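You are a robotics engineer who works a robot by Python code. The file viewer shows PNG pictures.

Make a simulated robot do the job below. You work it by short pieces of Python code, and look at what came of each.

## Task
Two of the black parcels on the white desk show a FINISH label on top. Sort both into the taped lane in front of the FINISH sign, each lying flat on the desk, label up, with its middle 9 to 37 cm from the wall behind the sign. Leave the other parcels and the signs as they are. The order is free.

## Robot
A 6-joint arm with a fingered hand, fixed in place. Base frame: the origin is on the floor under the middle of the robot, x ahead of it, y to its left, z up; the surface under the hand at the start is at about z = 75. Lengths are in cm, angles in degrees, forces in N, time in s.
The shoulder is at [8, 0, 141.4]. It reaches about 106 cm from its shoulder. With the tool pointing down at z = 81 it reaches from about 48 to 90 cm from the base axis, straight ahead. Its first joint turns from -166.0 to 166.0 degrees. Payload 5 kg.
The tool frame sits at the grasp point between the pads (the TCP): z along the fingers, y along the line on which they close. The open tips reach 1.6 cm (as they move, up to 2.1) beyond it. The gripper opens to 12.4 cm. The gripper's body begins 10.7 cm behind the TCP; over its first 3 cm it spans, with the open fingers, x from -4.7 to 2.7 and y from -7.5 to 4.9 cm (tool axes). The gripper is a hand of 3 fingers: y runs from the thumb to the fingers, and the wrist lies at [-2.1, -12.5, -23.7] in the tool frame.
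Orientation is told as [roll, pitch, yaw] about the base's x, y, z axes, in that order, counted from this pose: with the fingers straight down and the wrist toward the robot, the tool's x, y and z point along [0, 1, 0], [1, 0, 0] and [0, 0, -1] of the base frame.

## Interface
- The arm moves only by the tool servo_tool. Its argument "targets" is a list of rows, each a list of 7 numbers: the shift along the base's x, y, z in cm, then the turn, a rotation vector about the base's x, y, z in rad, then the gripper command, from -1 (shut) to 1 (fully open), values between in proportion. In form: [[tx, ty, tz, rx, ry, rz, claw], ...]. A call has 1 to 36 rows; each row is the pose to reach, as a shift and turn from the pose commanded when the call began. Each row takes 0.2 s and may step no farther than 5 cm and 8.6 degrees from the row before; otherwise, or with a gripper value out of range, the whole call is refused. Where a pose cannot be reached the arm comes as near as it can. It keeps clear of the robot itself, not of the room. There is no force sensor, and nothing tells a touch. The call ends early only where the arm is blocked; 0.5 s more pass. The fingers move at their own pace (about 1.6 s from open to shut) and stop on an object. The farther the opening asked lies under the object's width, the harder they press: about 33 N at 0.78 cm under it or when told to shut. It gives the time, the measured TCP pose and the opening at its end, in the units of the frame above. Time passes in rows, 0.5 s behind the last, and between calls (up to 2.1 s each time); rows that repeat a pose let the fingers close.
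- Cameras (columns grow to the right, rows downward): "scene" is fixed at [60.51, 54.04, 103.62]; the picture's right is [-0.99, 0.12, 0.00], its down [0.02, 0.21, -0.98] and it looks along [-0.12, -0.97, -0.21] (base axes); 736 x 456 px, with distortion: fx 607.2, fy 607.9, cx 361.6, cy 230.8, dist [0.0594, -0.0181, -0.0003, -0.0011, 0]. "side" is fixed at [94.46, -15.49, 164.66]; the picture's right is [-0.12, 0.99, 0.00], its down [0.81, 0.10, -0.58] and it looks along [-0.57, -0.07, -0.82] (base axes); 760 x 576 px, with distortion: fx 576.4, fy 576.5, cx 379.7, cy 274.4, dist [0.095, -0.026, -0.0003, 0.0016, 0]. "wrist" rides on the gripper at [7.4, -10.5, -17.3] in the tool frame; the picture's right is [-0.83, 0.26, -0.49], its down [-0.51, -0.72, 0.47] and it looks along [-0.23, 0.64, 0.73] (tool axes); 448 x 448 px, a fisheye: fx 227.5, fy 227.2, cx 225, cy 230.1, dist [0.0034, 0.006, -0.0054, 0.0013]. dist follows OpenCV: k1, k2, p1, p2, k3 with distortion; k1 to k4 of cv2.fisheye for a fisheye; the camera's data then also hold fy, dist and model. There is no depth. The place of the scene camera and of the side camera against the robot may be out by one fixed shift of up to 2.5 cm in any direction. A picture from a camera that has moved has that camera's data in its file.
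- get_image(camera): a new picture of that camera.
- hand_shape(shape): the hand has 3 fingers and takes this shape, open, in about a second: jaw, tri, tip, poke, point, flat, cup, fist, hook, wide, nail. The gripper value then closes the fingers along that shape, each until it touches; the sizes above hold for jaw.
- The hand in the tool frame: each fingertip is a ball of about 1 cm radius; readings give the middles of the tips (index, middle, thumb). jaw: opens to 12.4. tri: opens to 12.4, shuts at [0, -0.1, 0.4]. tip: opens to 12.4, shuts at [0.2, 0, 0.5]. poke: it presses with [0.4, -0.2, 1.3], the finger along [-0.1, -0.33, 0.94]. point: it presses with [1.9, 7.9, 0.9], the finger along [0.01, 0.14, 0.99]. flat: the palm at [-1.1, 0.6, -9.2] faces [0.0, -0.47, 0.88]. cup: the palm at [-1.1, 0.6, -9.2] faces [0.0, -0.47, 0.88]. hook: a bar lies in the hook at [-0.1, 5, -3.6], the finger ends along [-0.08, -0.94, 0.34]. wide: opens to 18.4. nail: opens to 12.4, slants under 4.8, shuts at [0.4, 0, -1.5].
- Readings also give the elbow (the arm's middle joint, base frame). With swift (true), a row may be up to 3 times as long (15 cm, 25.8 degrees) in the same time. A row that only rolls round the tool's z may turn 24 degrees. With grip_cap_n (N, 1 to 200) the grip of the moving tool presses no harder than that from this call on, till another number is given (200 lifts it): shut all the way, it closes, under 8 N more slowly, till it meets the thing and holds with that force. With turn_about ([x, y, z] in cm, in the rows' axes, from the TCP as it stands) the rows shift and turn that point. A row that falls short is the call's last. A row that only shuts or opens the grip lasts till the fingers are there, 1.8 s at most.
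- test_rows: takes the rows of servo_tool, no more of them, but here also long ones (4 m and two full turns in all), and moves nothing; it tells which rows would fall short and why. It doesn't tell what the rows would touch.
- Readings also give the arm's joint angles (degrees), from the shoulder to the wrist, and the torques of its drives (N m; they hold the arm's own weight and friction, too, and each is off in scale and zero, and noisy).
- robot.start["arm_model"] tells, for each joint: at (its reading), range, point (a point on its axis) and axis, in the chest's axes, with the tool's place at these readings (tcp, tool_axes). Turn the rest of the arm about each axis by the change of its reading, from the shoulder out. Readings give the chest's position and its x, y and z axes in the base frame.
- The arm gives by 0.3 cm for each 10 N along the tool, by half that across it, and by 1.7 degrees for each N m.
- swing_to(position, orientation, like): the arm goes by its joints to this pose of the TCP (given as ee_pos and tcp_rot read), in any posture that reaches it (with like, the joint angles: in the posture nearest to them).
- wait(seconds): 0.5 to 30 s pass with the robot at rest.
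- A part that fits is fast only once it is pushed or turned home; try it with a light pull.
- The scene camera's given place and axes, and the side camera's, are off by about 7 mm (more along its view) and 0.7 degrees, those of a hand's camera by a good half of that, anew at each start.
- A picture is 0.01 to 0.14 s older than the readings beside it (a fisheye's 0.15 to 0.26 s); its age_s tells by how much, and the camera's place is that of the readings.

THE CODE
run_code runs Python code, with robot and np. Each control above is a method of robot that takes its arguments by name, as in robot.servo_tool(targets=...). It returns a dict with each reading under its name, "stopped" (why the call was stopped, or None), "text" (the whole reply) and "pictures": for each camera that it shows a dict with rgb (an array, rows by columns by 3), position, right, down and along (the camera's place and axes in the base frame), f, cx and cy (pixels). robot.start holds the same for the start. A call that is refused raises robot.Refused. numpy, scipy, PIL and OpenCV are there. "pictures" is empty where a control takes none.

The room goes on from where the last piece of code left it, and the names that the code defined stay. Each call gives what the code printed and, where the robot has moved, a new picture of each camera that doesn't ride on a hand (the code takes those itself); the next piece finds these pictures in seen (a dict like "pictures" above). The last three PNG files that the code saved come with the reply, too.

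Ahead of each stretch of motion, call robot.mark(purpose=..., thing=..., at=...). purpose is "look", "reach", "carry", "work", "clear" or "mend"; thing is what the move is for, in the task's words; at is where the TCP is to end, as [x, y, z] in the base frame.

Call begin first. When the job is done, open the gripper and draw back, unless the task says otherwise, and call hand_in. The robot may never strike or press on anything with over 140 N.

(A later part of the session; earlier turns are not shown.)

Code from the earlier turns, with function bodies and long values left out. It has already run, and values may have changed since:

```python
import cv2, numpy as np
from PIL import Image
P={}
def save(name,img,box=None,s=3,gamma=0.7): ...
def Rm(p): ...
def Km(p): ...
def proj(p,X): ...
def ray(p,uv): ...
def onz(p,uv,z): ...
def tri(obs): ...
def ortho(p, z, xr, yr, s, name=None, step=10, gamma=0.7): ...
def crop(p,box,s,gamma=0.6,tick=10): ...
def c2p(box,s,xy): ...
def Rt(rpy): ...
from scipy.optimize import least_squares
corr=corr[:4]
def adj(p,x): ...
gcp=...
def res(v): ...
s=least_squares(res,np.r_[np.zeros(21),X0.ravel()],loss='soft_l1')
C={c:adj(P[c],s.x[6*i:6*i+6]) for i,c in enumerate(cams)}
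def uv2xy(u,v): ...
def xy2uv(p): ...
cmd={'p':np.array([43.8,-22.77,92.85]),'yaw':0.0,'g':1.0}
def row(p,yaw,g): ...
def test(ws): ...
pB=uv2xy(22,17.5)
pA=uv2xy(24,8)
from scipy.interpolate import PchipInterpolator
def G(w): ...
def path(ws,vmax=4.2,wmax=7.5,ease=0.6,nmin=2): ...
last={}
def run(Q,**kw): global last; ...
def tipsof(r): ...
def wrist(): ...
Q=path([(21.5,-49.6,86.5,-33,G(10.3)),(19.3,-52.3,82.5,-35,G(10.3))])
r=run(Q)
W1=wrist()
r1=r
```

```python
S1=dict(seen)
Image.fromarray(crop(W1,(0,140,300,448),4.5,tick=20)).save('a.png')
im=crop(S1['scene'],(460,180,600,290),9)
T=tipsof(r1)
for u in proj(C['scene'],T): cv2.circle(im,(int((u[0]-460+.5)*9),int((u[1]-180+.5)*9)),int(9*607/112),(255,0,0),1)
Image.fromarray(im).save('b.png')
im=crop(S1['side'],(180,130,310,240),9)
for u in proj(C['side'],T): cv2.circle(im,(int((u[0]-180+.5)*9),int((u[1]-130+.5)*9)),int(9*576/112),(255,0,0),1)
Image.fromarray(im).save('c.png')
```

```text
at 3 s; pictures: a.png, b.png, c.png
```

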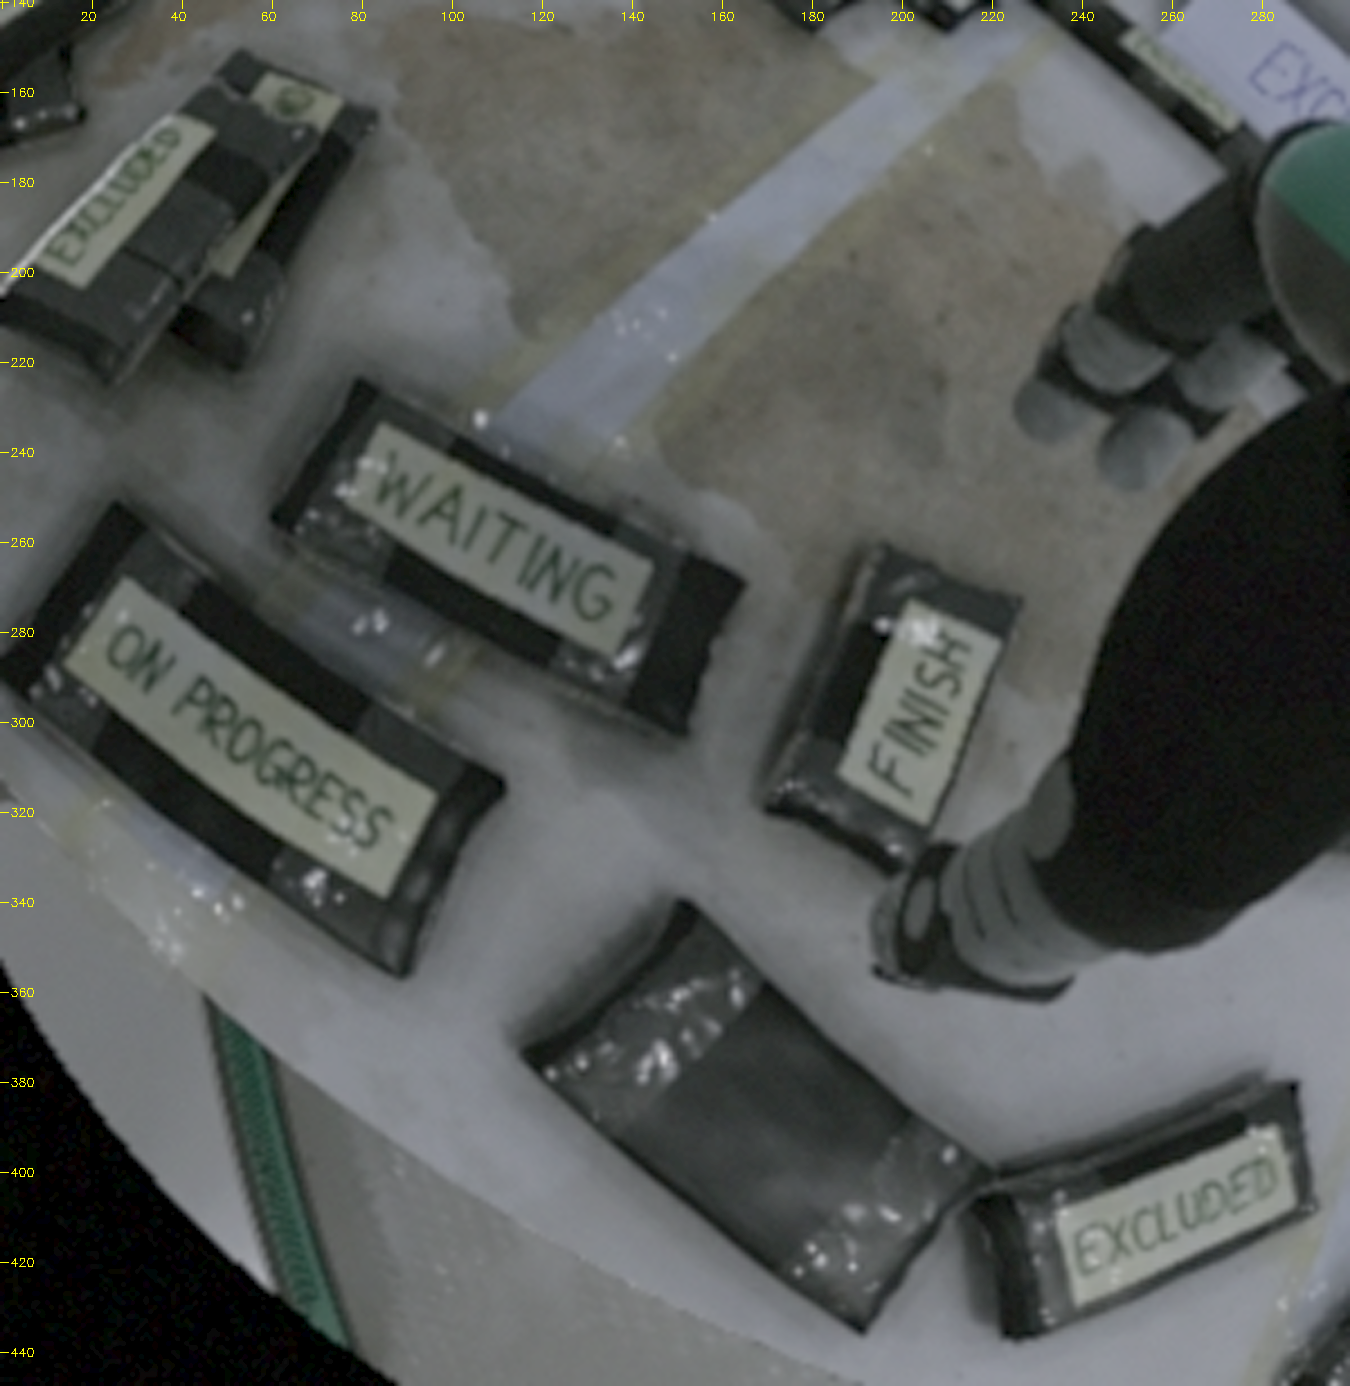

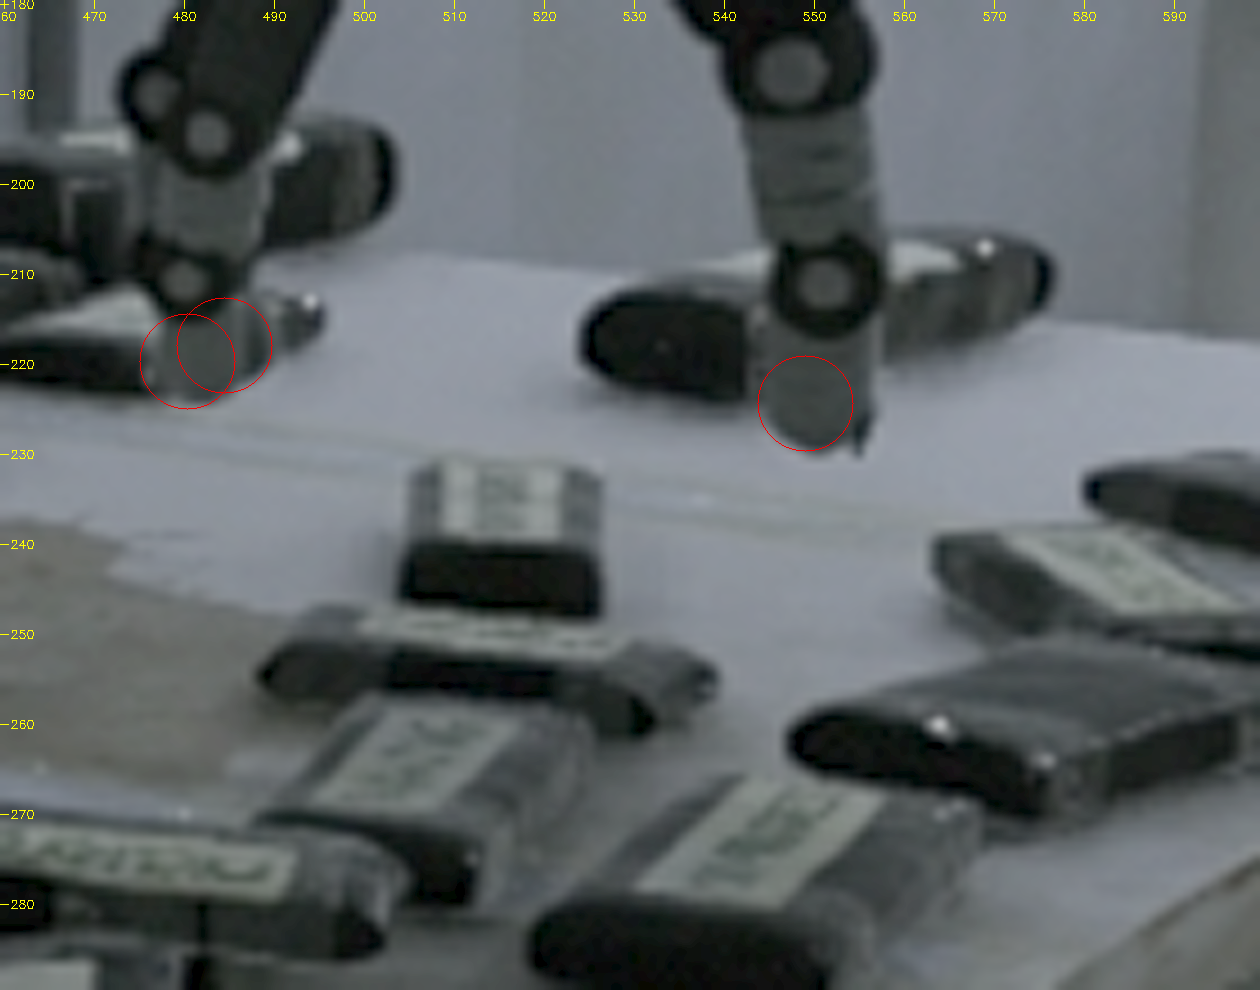

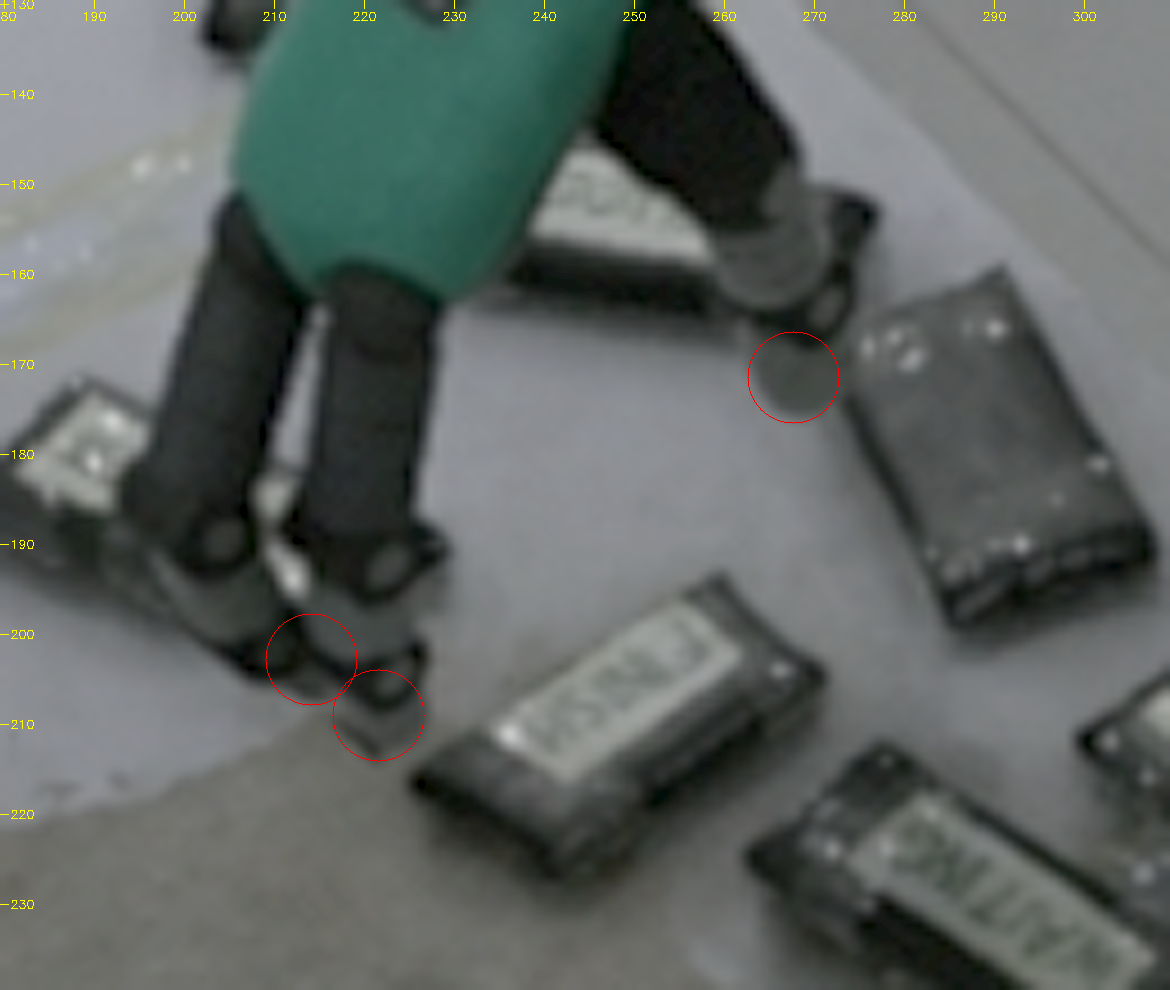

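```python
def adjw(p,x):
    R=Rm(p).T
    return adj(p,np.r_[R@x[:3],R@x[3:6]])
w1={13:None,14:(80,290),15:(217,128),16:(177,113),20:(340,512),21:(383,422),22:(654,560),23:(617,657),24:(438,792),25:(388,899),26:(835,773),27:(904,598),28:(926,826),29:(1002,640)}
for i,u in w1.items():
    if u: corr[i]['w1']=c2p((0,140),4.5,u)
WP={'wrist':P['wrist'],'w1':W1}
gcp2=gcp[:2]+[('scene',T[2],c2p((460,180),9,(812,403)),0.8),('scene',T[0],c2p((460,180),9,(192,355)),1.0),('side',T[2],c2p((180,130),9,(796,373)),0.8),('side',T[0],c2p((180,130),9,(378,711)),1.0),
      ('w1',T[0],c2p((0,140),4.5,(1052,403)),2.),('w1',T[1],c2p((0,140),4.5,(1137,450)),2.)]
def cams_of(v):
    Cc={'side':adj(P['side'],v[0:6]),'scene':adj(P['scene'],v[6:12])}
    for k,p in WP.items(): Cc[k]=adjw(p,v[12:18])
    return Cc
def res2(v):
    Cc=cams_of(v); sh=v[18:21]; X=v[21:].reshape(-1,3); r=[]
    for o,x in zip(corr,X):
        for c,u in o.items(): r+=list((proj(Cc[c],x)[0]-u)/0.7)
    for c,x,u,s_ in gcp2: r+=list((proj(Cc[c],x)[0]-u)/s_)
    r+=list((v[0:3]-sh)/0.5)+list(v[3:6]/0.45)+list((v[6:9]-sh)/0.5)+list(v[9:12]/0.45)+list(v[12:15]/np.array([.25,.25,.5]))+list(v[15:18]/0.28)+list(sh/1.2)
    return np.array(r)
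v0=s.x.copy(); v0[12:18]=0
s2=least_squares(res2,v0,loss='soft_l1')
print(np.round(s2.x[:21].reshape(-1,3),2),np.sqrt(np.mean(s2.fun**2)))
XX=s2.x[21:].reshape(-1,3); print(np.round(XX[[0,1,2,3,4,26,27,28,29]],2)); print(np.round(s2.fun[-37:],1))
C=cams_of(s2.x); V=s2.x
def overlay(p,z,xr,yr,sc,pts,name):
    im=ortho(p,z,xr,yr,sc,step=2)
    for t in pts: cv2.circle(im,(int((yr[1]-t[1])*sc),int((xr[1]-t[0])*sc)),int(sc),(255,0,0),2)
    Image.fromarray(im).save(name)
overlay(C['w1'],75.9,(8,30),(-64,-40),40,T,'a.png')
overlay(C['side'],75.9,(8,30),(-64,-40),40,T,'b.png')
```

```text
[[-0.78 -0.65  0.03]
 [-0.17 -0.16  0.09]
 [-0.85  0.17 -0.1 ]
 [-0.06  0.04  0.45]
 [-0.04 -0.1   0.97]
 [-0.05 -0.05 -0.02]
 [-0.76 -0.2  -0.03]] 0.6656651135218878
[[ 64.26  -2.66  76.7 ]
 [ 63.08  -5.4   76.74]
 [ 69.9   -7.34  76.76]
 [ 67.86  -9.59  76.74]
 [ 56.61   7.38  74.98]
 [ 17.64 -49.84  76.73]
 [ 21.79 -52.82  76.66]
 [ 16.06 -51.87  76.6 ]
 [ 20.4  -55.39  76.49]]
[-0.2  0.8 -0.2 -0.4 -0.1 -0.3 -0.   0.5  0.  -0.1  0.2 -0.   0.5 -0.4
 -0.5  0.  -0.  -0.9  0.1 -0.4 -0.4  0.2 -0.2  0.7 -0.1 -0.1  0.1  1.
 -0.1 -0.4  1.9 -0.2 -0.2 -0.1 -0.6 -0.2 -0. ]
at 3 s; pictures: a.png, b.png
```

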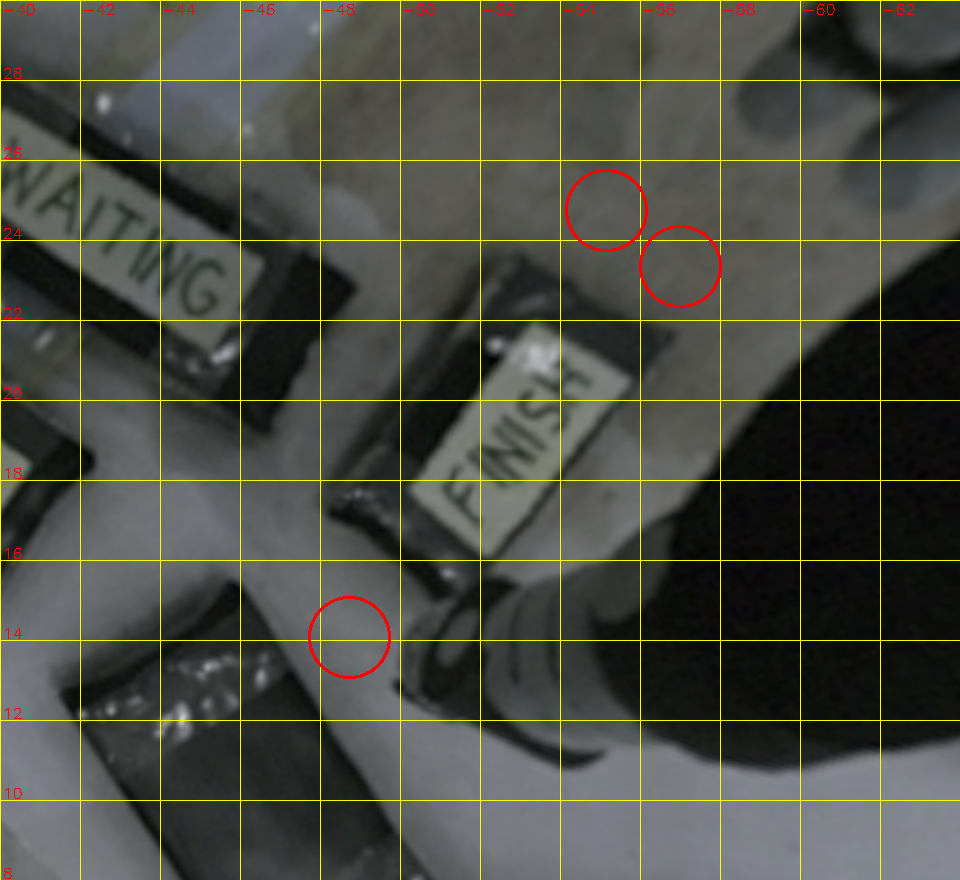

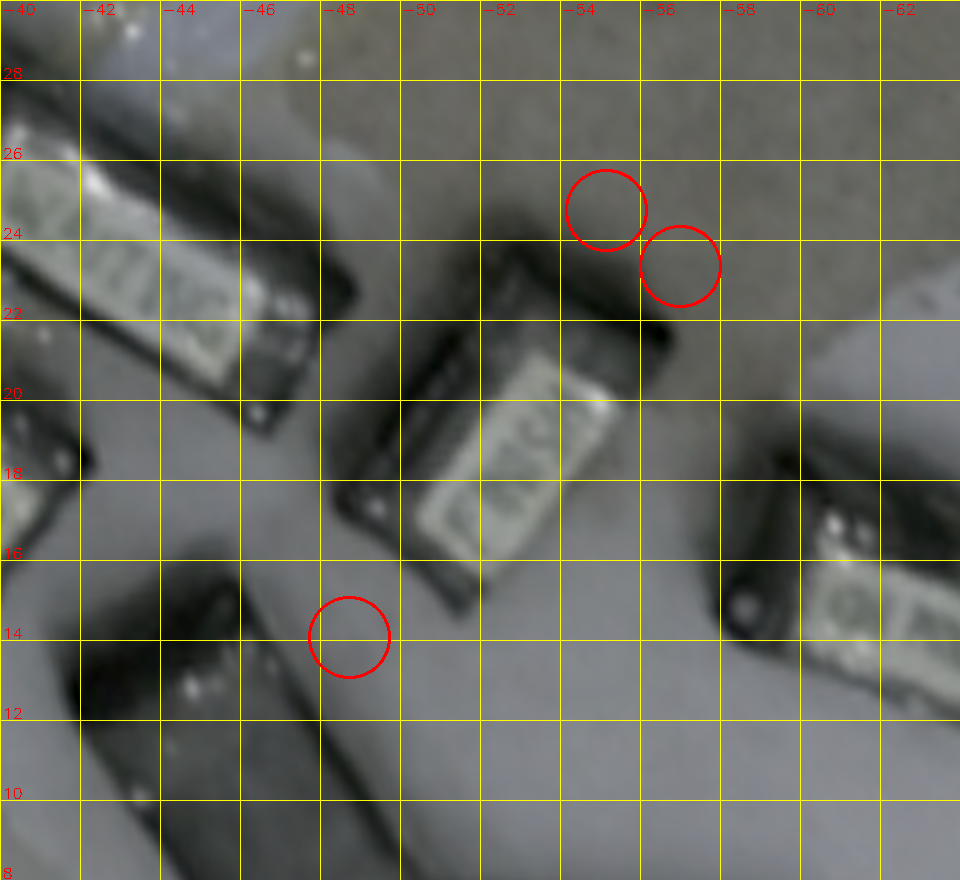

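```python
Q=path([(19.5,-52.2,79.5,-35,G(9.6)),(19.5,-52.2,76.72,-35,G(9.6))],vmax=1.8)
r=run(Q)
ok=(r['stopped'] is None) and abs(r['ee_pos'][2]-76.7)<0.25
if ok:
    r=run([[19.5,-52.2,76.72,-35,-1]],grip_cap_n=12)
W2=wrist(); print(tipsof(r))
Image.fromarray(crop(W2,(100,160,320,400),5,tick=20)).save('a.png')
sc=robot.get_image(camera='scene')['pictures']['scene']
Image.fromarray(crop(sc,(460,200,600,290),9)).save('b.png')
```

```text
4 rows; t: 4.1
ee_pos: [19.52, -52.24, 76.85]
tcp_rot: [0.1, 0.0, -34.9]
grip_width: 9.48
shape: jaw
fingertips: [[0.85, 5.79, 0.45], [-1.53, 5.64, 0.51], [0.01, -5.78, 0.39]]
joint angles: [90.0, 8.2, 0.0, 87.4, 30.8, -74.7, -57.7]
joint torques: [1.08, 12.62, 0.18, 10.3, 1.64, 0.64, 0.04]
elbow: [8.15, -10.05, 100.78]
joints allow a turn about the tool's z of: [210.0, -130.0]
chest position: [0.01, -0.08, 141.3]
chest axes: [[1.0, 0.0, 0.0], [0.0, 1.0, 0.0001], [0.0, -0.0001, 1.0]]
1 rows; t: 5.2
ee_pos: [19.51, -52.25, 76.86]
tcp_rot: [0.0, 0.0, -34.9]
grip_width: 7.75
shape: jaw
fingertips: [[0.79, 4.64, 0.54], [-1.59, 4.97, 0.5], [-0.06, -5.03, 0.3]]
joint angles: [90.0, 8.2, 0.0, 87.4, 30.7, -74.7, -57.7]
joint torques: [0.73, 12.61, 0.26, 9.96, 1.42, 0.48, 0.08]
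elbow: [7.99, -9.81, 100.95]
joints allow a turn about the tool's z of: [210.0, -130.0]
chest position: [-0.0, -0.07, 141.3]
chest axes: [[1.0, 0.0, 0.0], [0.0, 1.0, 0.0], [0.0, 0.0, 1.0]]
[[ 23.76749994 -54.25683687  76.32      ]
 [ 22.67644288 -56.39760647  76.36      ]
 [ 15.35030731 -49.42131537  76.56      ]]
at 5 s; pictures: scene, side, a.png, b.png
```

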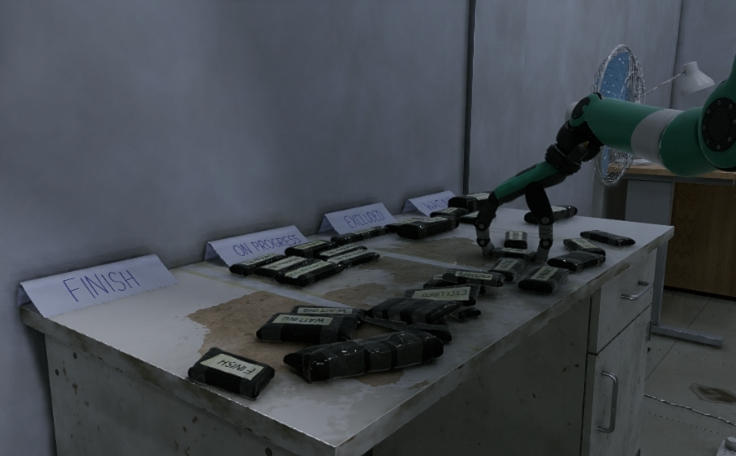

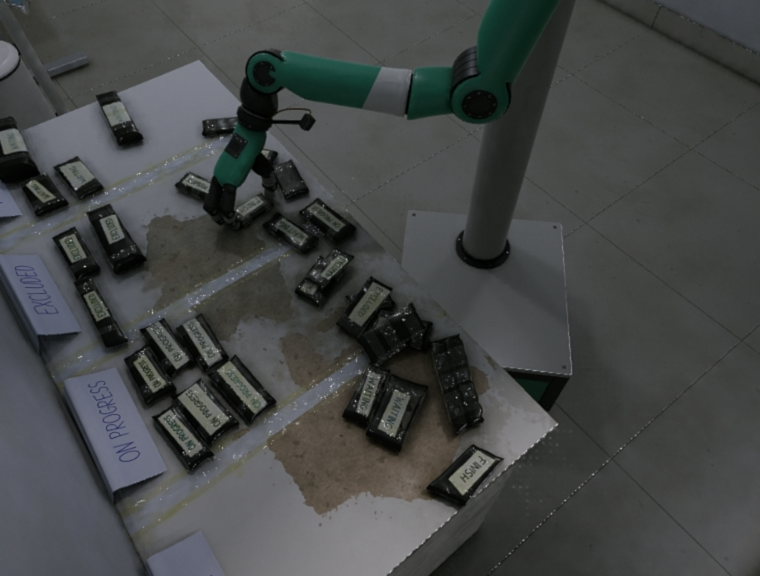

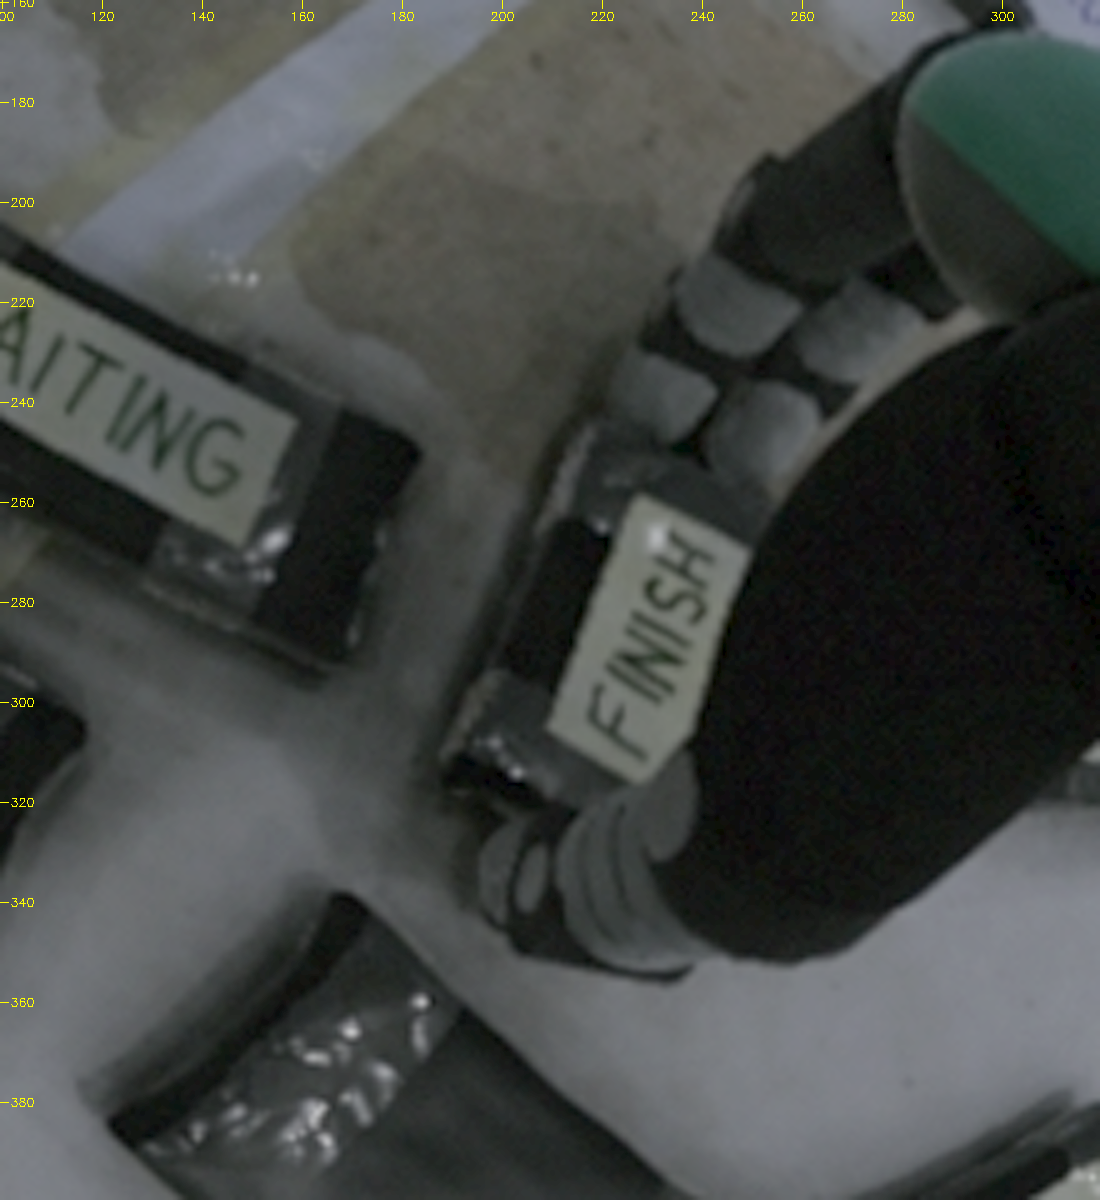

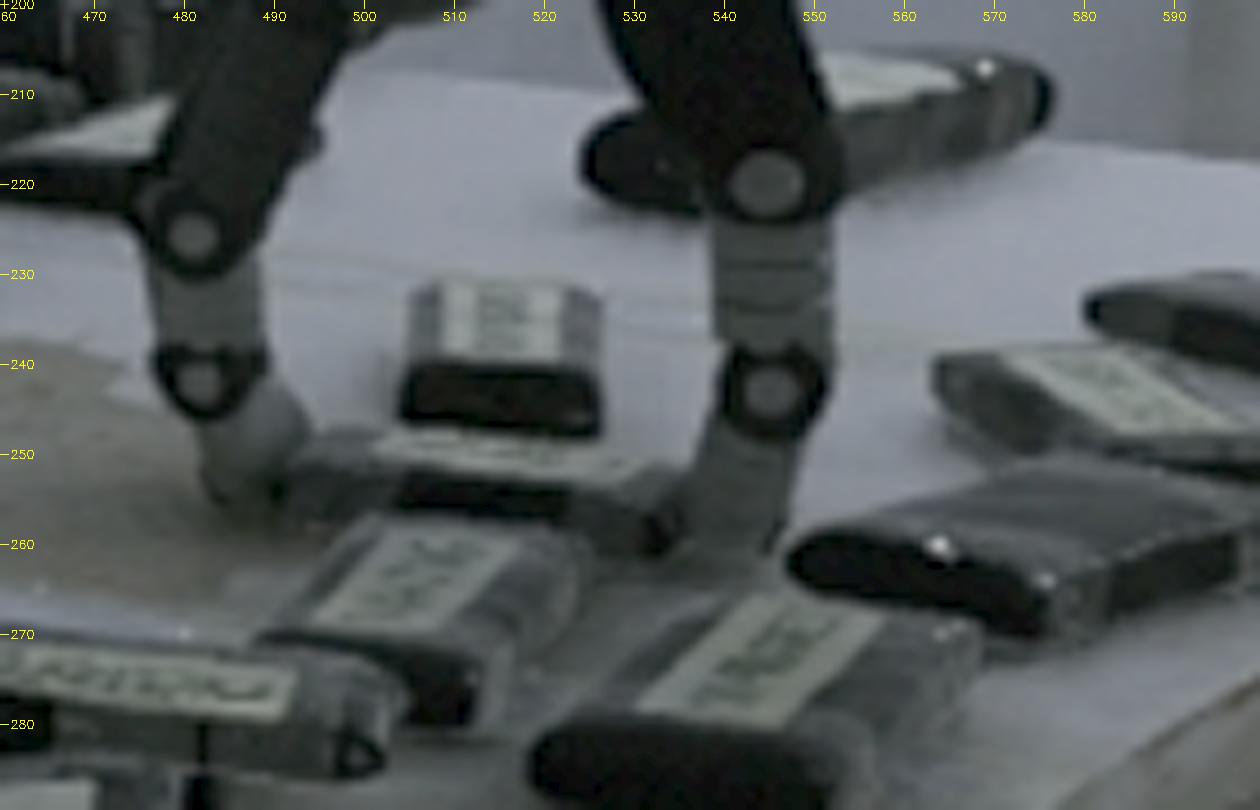

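```python
pB=uv2xy(22,18)
robot.mark(purpose='carry',thing='FINISH parcel, into the lane in front of the FINISH sign',at=[float(pB[0]),float(pB[1]),76.9])
Q=path([(19.6,-52.2,79.0,-35,-1),(21.0,-51.9,82.0,-35,-1)],vmax=1.8)
r=run(Q)
W3=wrist()
Image.fromarray(crop(W3,(100,160,320,400),5,tick=20)).save('a.png')
sc=robot.get_image(camera='scene')['pictures']['scene']
Image.fromarray(crop(sc,(450,190,590,280),9)).save('b.png')
```

```text
4 rows; t: 6.5
ee_pos: [21.06, -51.9, 82.08]
tcp_rot: [0.0, -0.1, -35.0]
grip_width: 4.88
shape: jaw
fingertips: [[0.8, 3.15, 0.54], [-1.53, 3.42, 0.47], [0.01, -3.51, 0.27]]
joint angles: [88.1, 8.2, 0.0, 95.5, 29.1, -80.7, -52.0]
joint torques: [1.23, 13.1, 0.08, 9.67, 1.61, 0.66, 0.03]
elbow: [8.19, -10.13, 101.09]
joints allow a turn about the tool's z of: [150.0, -80.0]
chest position: [0.01, -0.08, 141.3]
chest axes: [[1.0, 0.0, 0.0], [0.0, 1.0, 0.0], [0.0, 0.0, 1.0]]
at 7 s; pictures: scene, side, a.png, b.png
```

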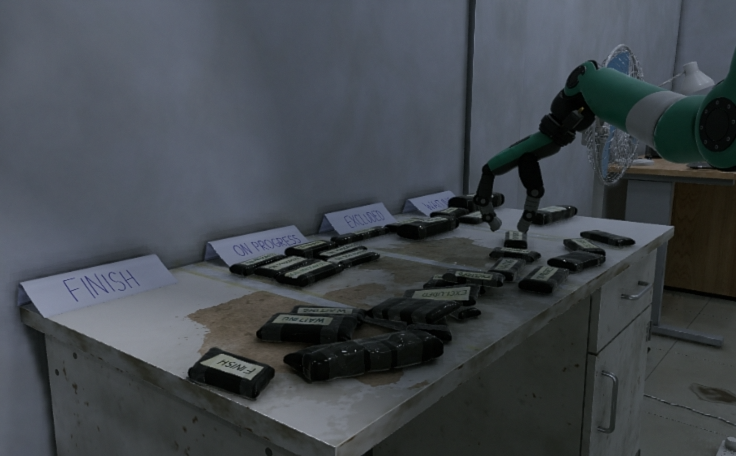

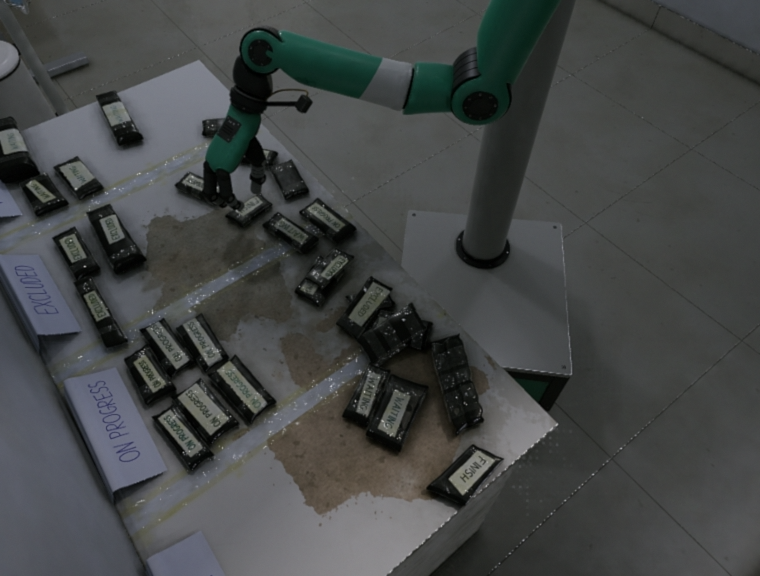

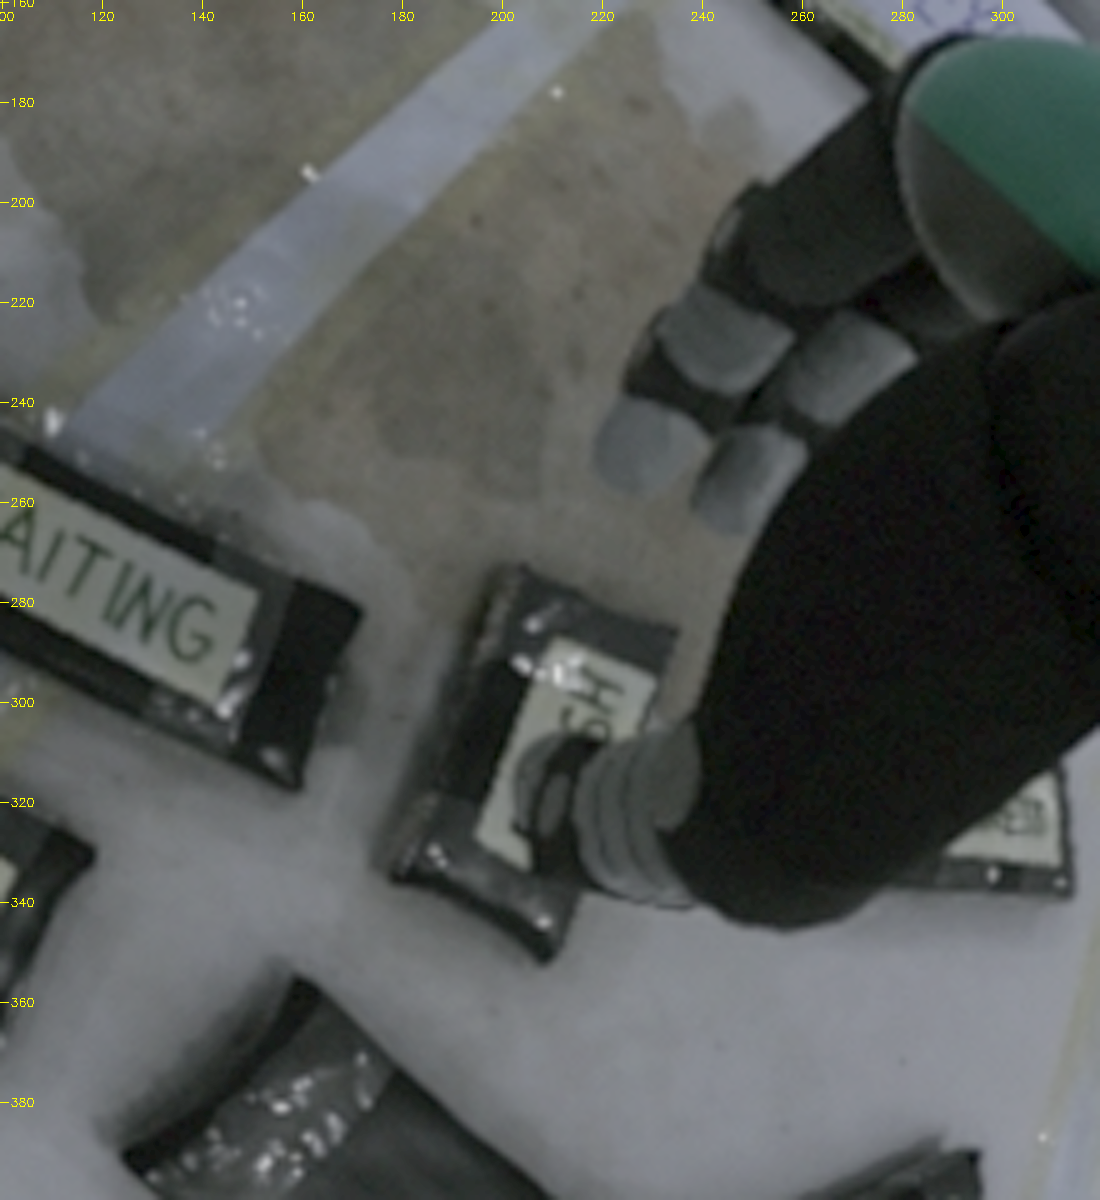

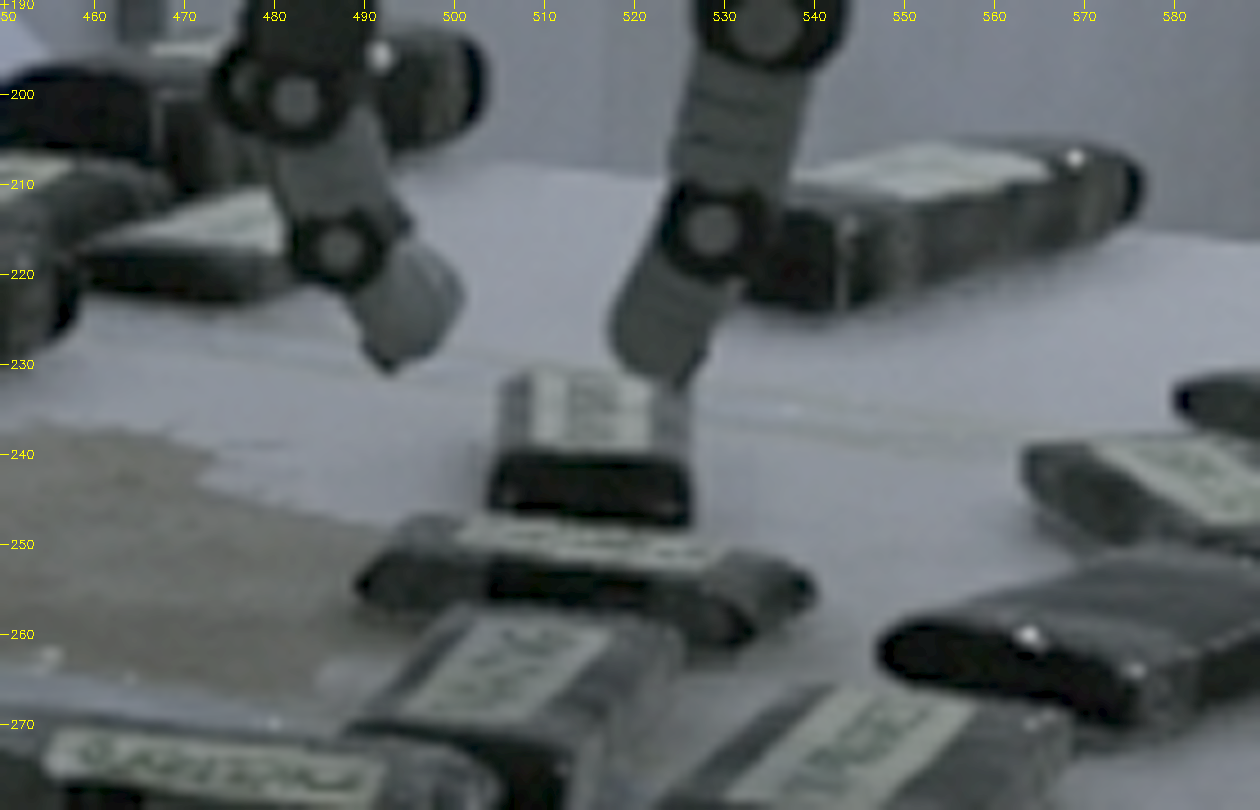

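```python
r3=last; T3=tipsof(r3); print(T3)
cW3=adjw(W3,V[12:18]); cW2=adjw(W2,V[12:18])
# lowest points of the nails
for nm,u,t in [('index',(390,373),T3[0]),('thumb',(678,392),T3[2])]:
    d=ray(C['scene'],c2p((450,190),9,u))[0]; o=C['scene']['position']; X=o+d*((t-o)@d); print(nm,np.round(X-t,2))
S3=dict(seen)
cS=adj(S3['side'],V[0:6])
def tips_at(p,yaw,w):
    h=w/2+1.05
    return np.array(p)+np.array([[0.8,h-0.2,.54],[-1.53,h,.47],[0,-h,.27]])@Rt([0,0,yaw]).T
tt=tips_at((19.05,-52.6,76.6),-126,5.6)
overlay(cW3,75.85,(10,28),(-62,-42),50,tt,'a.png')
overlay(cS,75.85,(10,28),(-62,-42),50,tt,'b.png')
overlay(cW2,75.85,(10,28),(-62,-42),50,tt,'c.png')
# corners of B and of the neighbour from the two wrist views
for nm,a,b in [('Wa',(421,455),(362,612)),('Wb',(350,665),(298,790)),('B1',(443,782),(392,878)),('B2',(590,422),(517,566))]:
    print(nm,tri([(cW2,c2p((100,160),5,a)),(cW3,c2p((100,160),5,b))]),onz(cW3,c2p((100,160),5,b),75.85))
for b in [(680,630),(546,963)]: print(onz(cW3,c2p((100,160),5,b),75.85))
```

```text
[[ 24.09995819 -53.05198197  81.54549861]
 [ 22.98459573 -55.11540156  81.61596974]
 [ 18.19090248 -49.87882855  81.80387431]]
index [-0.9   0.58 -1.24]
thumb [ 0.04  0.3  -1.4 ]
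Wa (array([ 22.88175302, -49.02771746,  75.55516977]), [0.08, 0.08]) [[ 22.84422313 -48.84721508  75.85      ]]
Wb (array([ 19.17784014, -46.86768468,  75.47666842]), [0.13, 0.13]) [[ 19.21543825 -46.65045148  75.85      ]]
B1 (array([ 17.08885638, -49.18605149,  72.99741389]), [0.0, 0.0]) [[ 17.08176436 -48.20639316  75.85      ]]
B2 (array([ 23.95241244, -53.72790565,  74.36715951]), [0.05, 0.05]) [[ 23.5554952  -52.87807979  75.85      ]]
[[ 21.42404533 -56.91178725  75.85      ]]
[[ 14.52084091 -51.09948308  75.85      ]]
at 7 s; pictures: a.png, b.png, c.png
```

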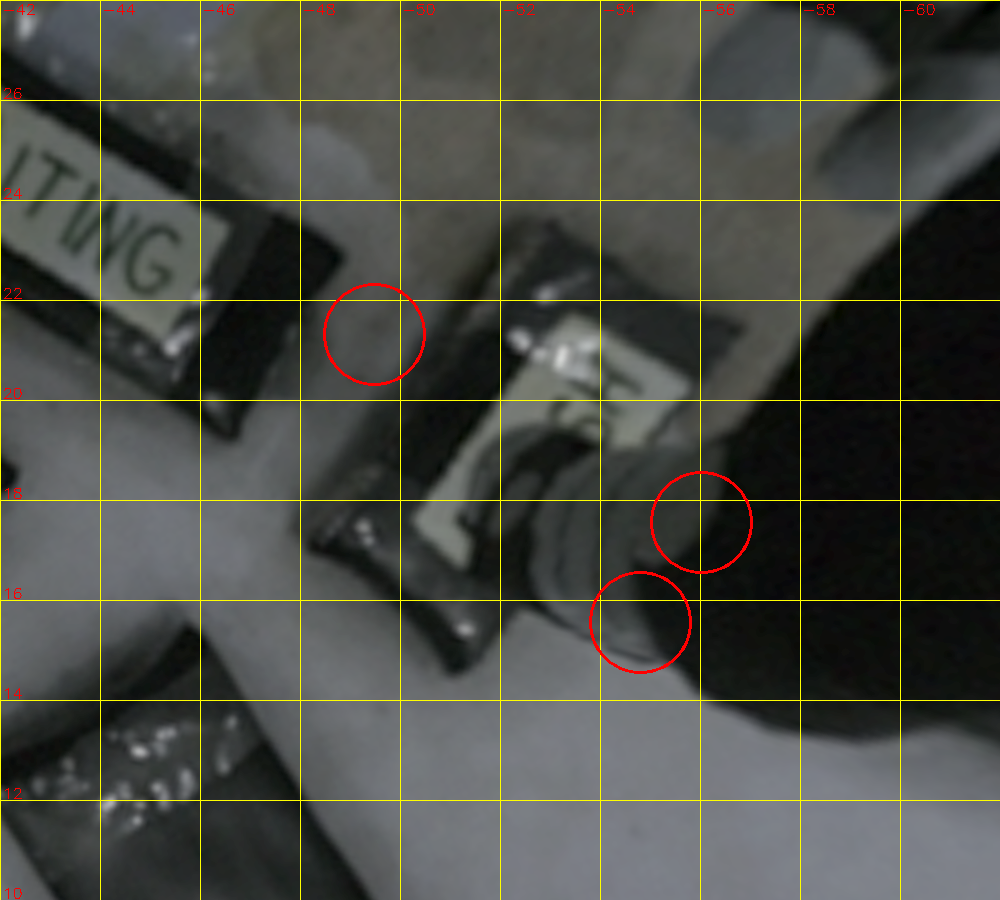

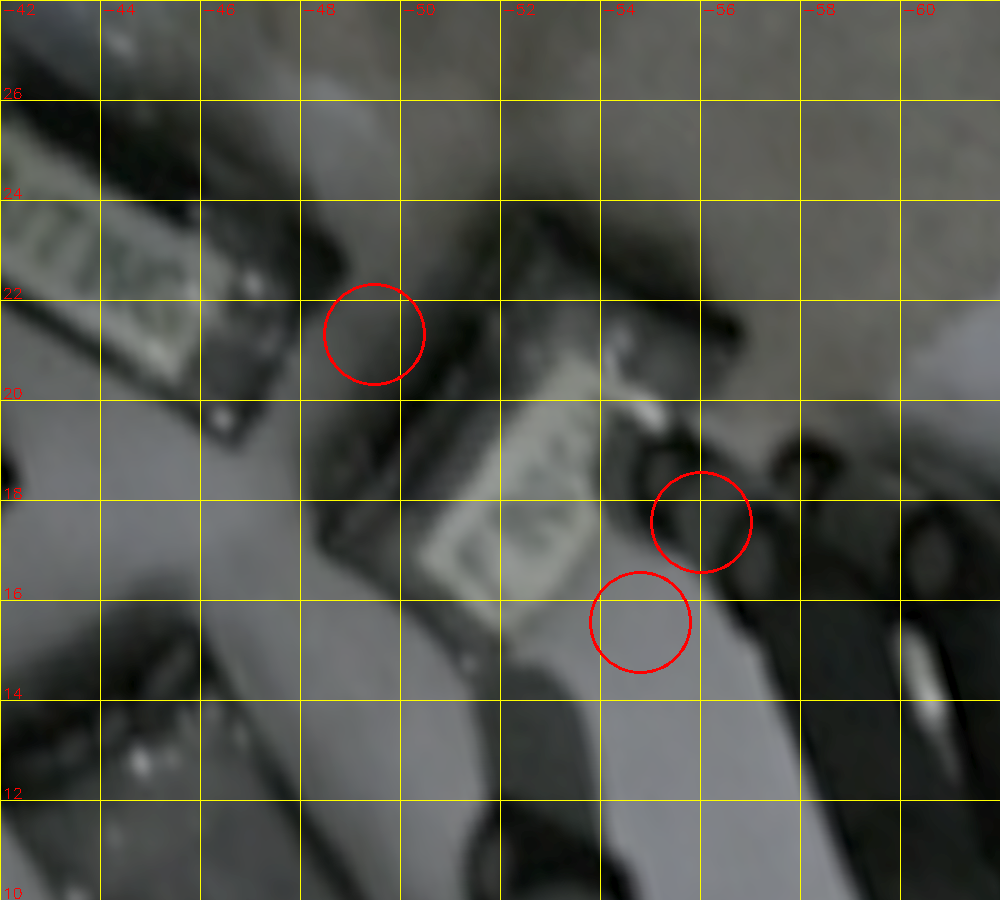

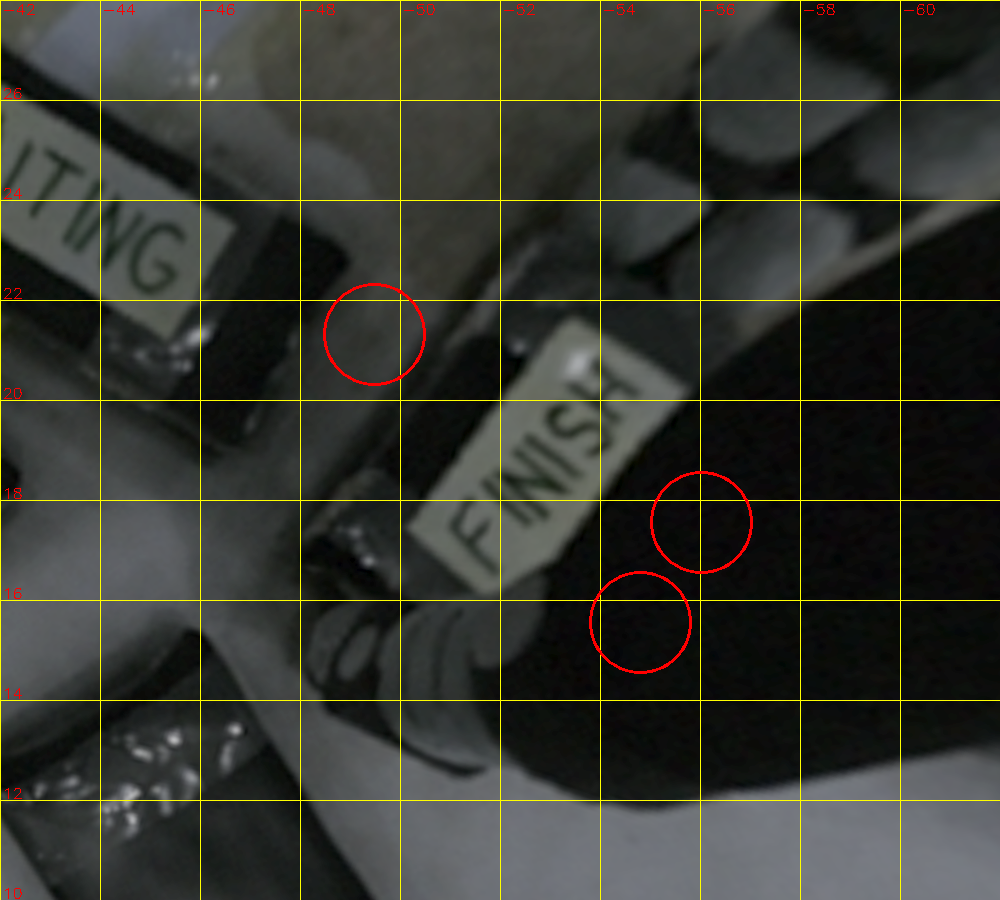

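```python
gB=np.array([19.12,-52.47]); yB=-126.5
Q=path([(19.6,-52.3,81.3,-105,G(5.7)),(*gB,79.3,yB,G(5.7))],wmax=7.6,ease=0.35)
Q[:,4]=G(5.7)
print(robot.test_rows(targets=[row(q[:3],q[3],q[4]) for q in Q]+[row((*gB,76.5),yB,0),row((*gB,83),yB,0),row((45,-42,85),-85,0),row((*pB,82),-45,0),row((*pB,76.7),-45,0)])['text'])
robot.mark(purpose='mend',thing='FINISH parcel that slipped: grip it anew across its width',at=[19.12,-52.47,76.7])
r=run(Q); r4=r
W4=wrist(); cW4=adjw(W4,V[12:18]); T4=tipsof(r); print(T4)
Image.fromarray(crop(W4,(100,160,340,400),5,tick=20)).save('a.png')
overlay(cW4,75.85,(10,28),(-62,-42),50,T4,'b.png')
sd=adj(robot.get_image(camera='side')['pictures']['side'],V[0:6])
overlay(sd,75.85,(10,28),(-62,-42),50,T4,'c.png')
```

```text
every row is in reach
fingertips at the last pose, as now bent (base frame): [[71.3, -31.6, 76.2], [70.0, -33.6, 76.2], [69.1, -30.6, 76.3]]
13 rows; t: 11.0
ee_pos: [19.15, -52.56, 79.33]
tcp_rot: [0.4, 0.1, -126.7]
grip_width: 5.59
shape: jaw
fingertips: [[0.85, 3.75, 0.5], [-1.49, 3.83, 0.49], [0.02, -3.91, 0.46]]
joint angles: [67.8, 5.0, 0.0, 95.4, -31.3, -80.5, 58.7]
joint torques: [0.53, 12.14, 0.11, 10.31, -1.38, 0.67, 0.02]
elbow: [10.7, -7.19, 100.45]
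joints allow a turn about the tool's z of: [70.0, -200.0]
chest position: [0.01, -0.07, 141.3]
chest axes: [[1.0, 0.0, 0.0], [0.0, 1.0, 0.0], [0.0, 0.0, 1.0]]
[[ 17.59371583 -56.07601781  78.82940203]
 [ 15.66974724 -54.74170041  78.82292602]
 [ 21.50580034 -49.43828992  78.87697577]]
at 11 s; pictures: scene, side, a.png, b.png, c.png
```

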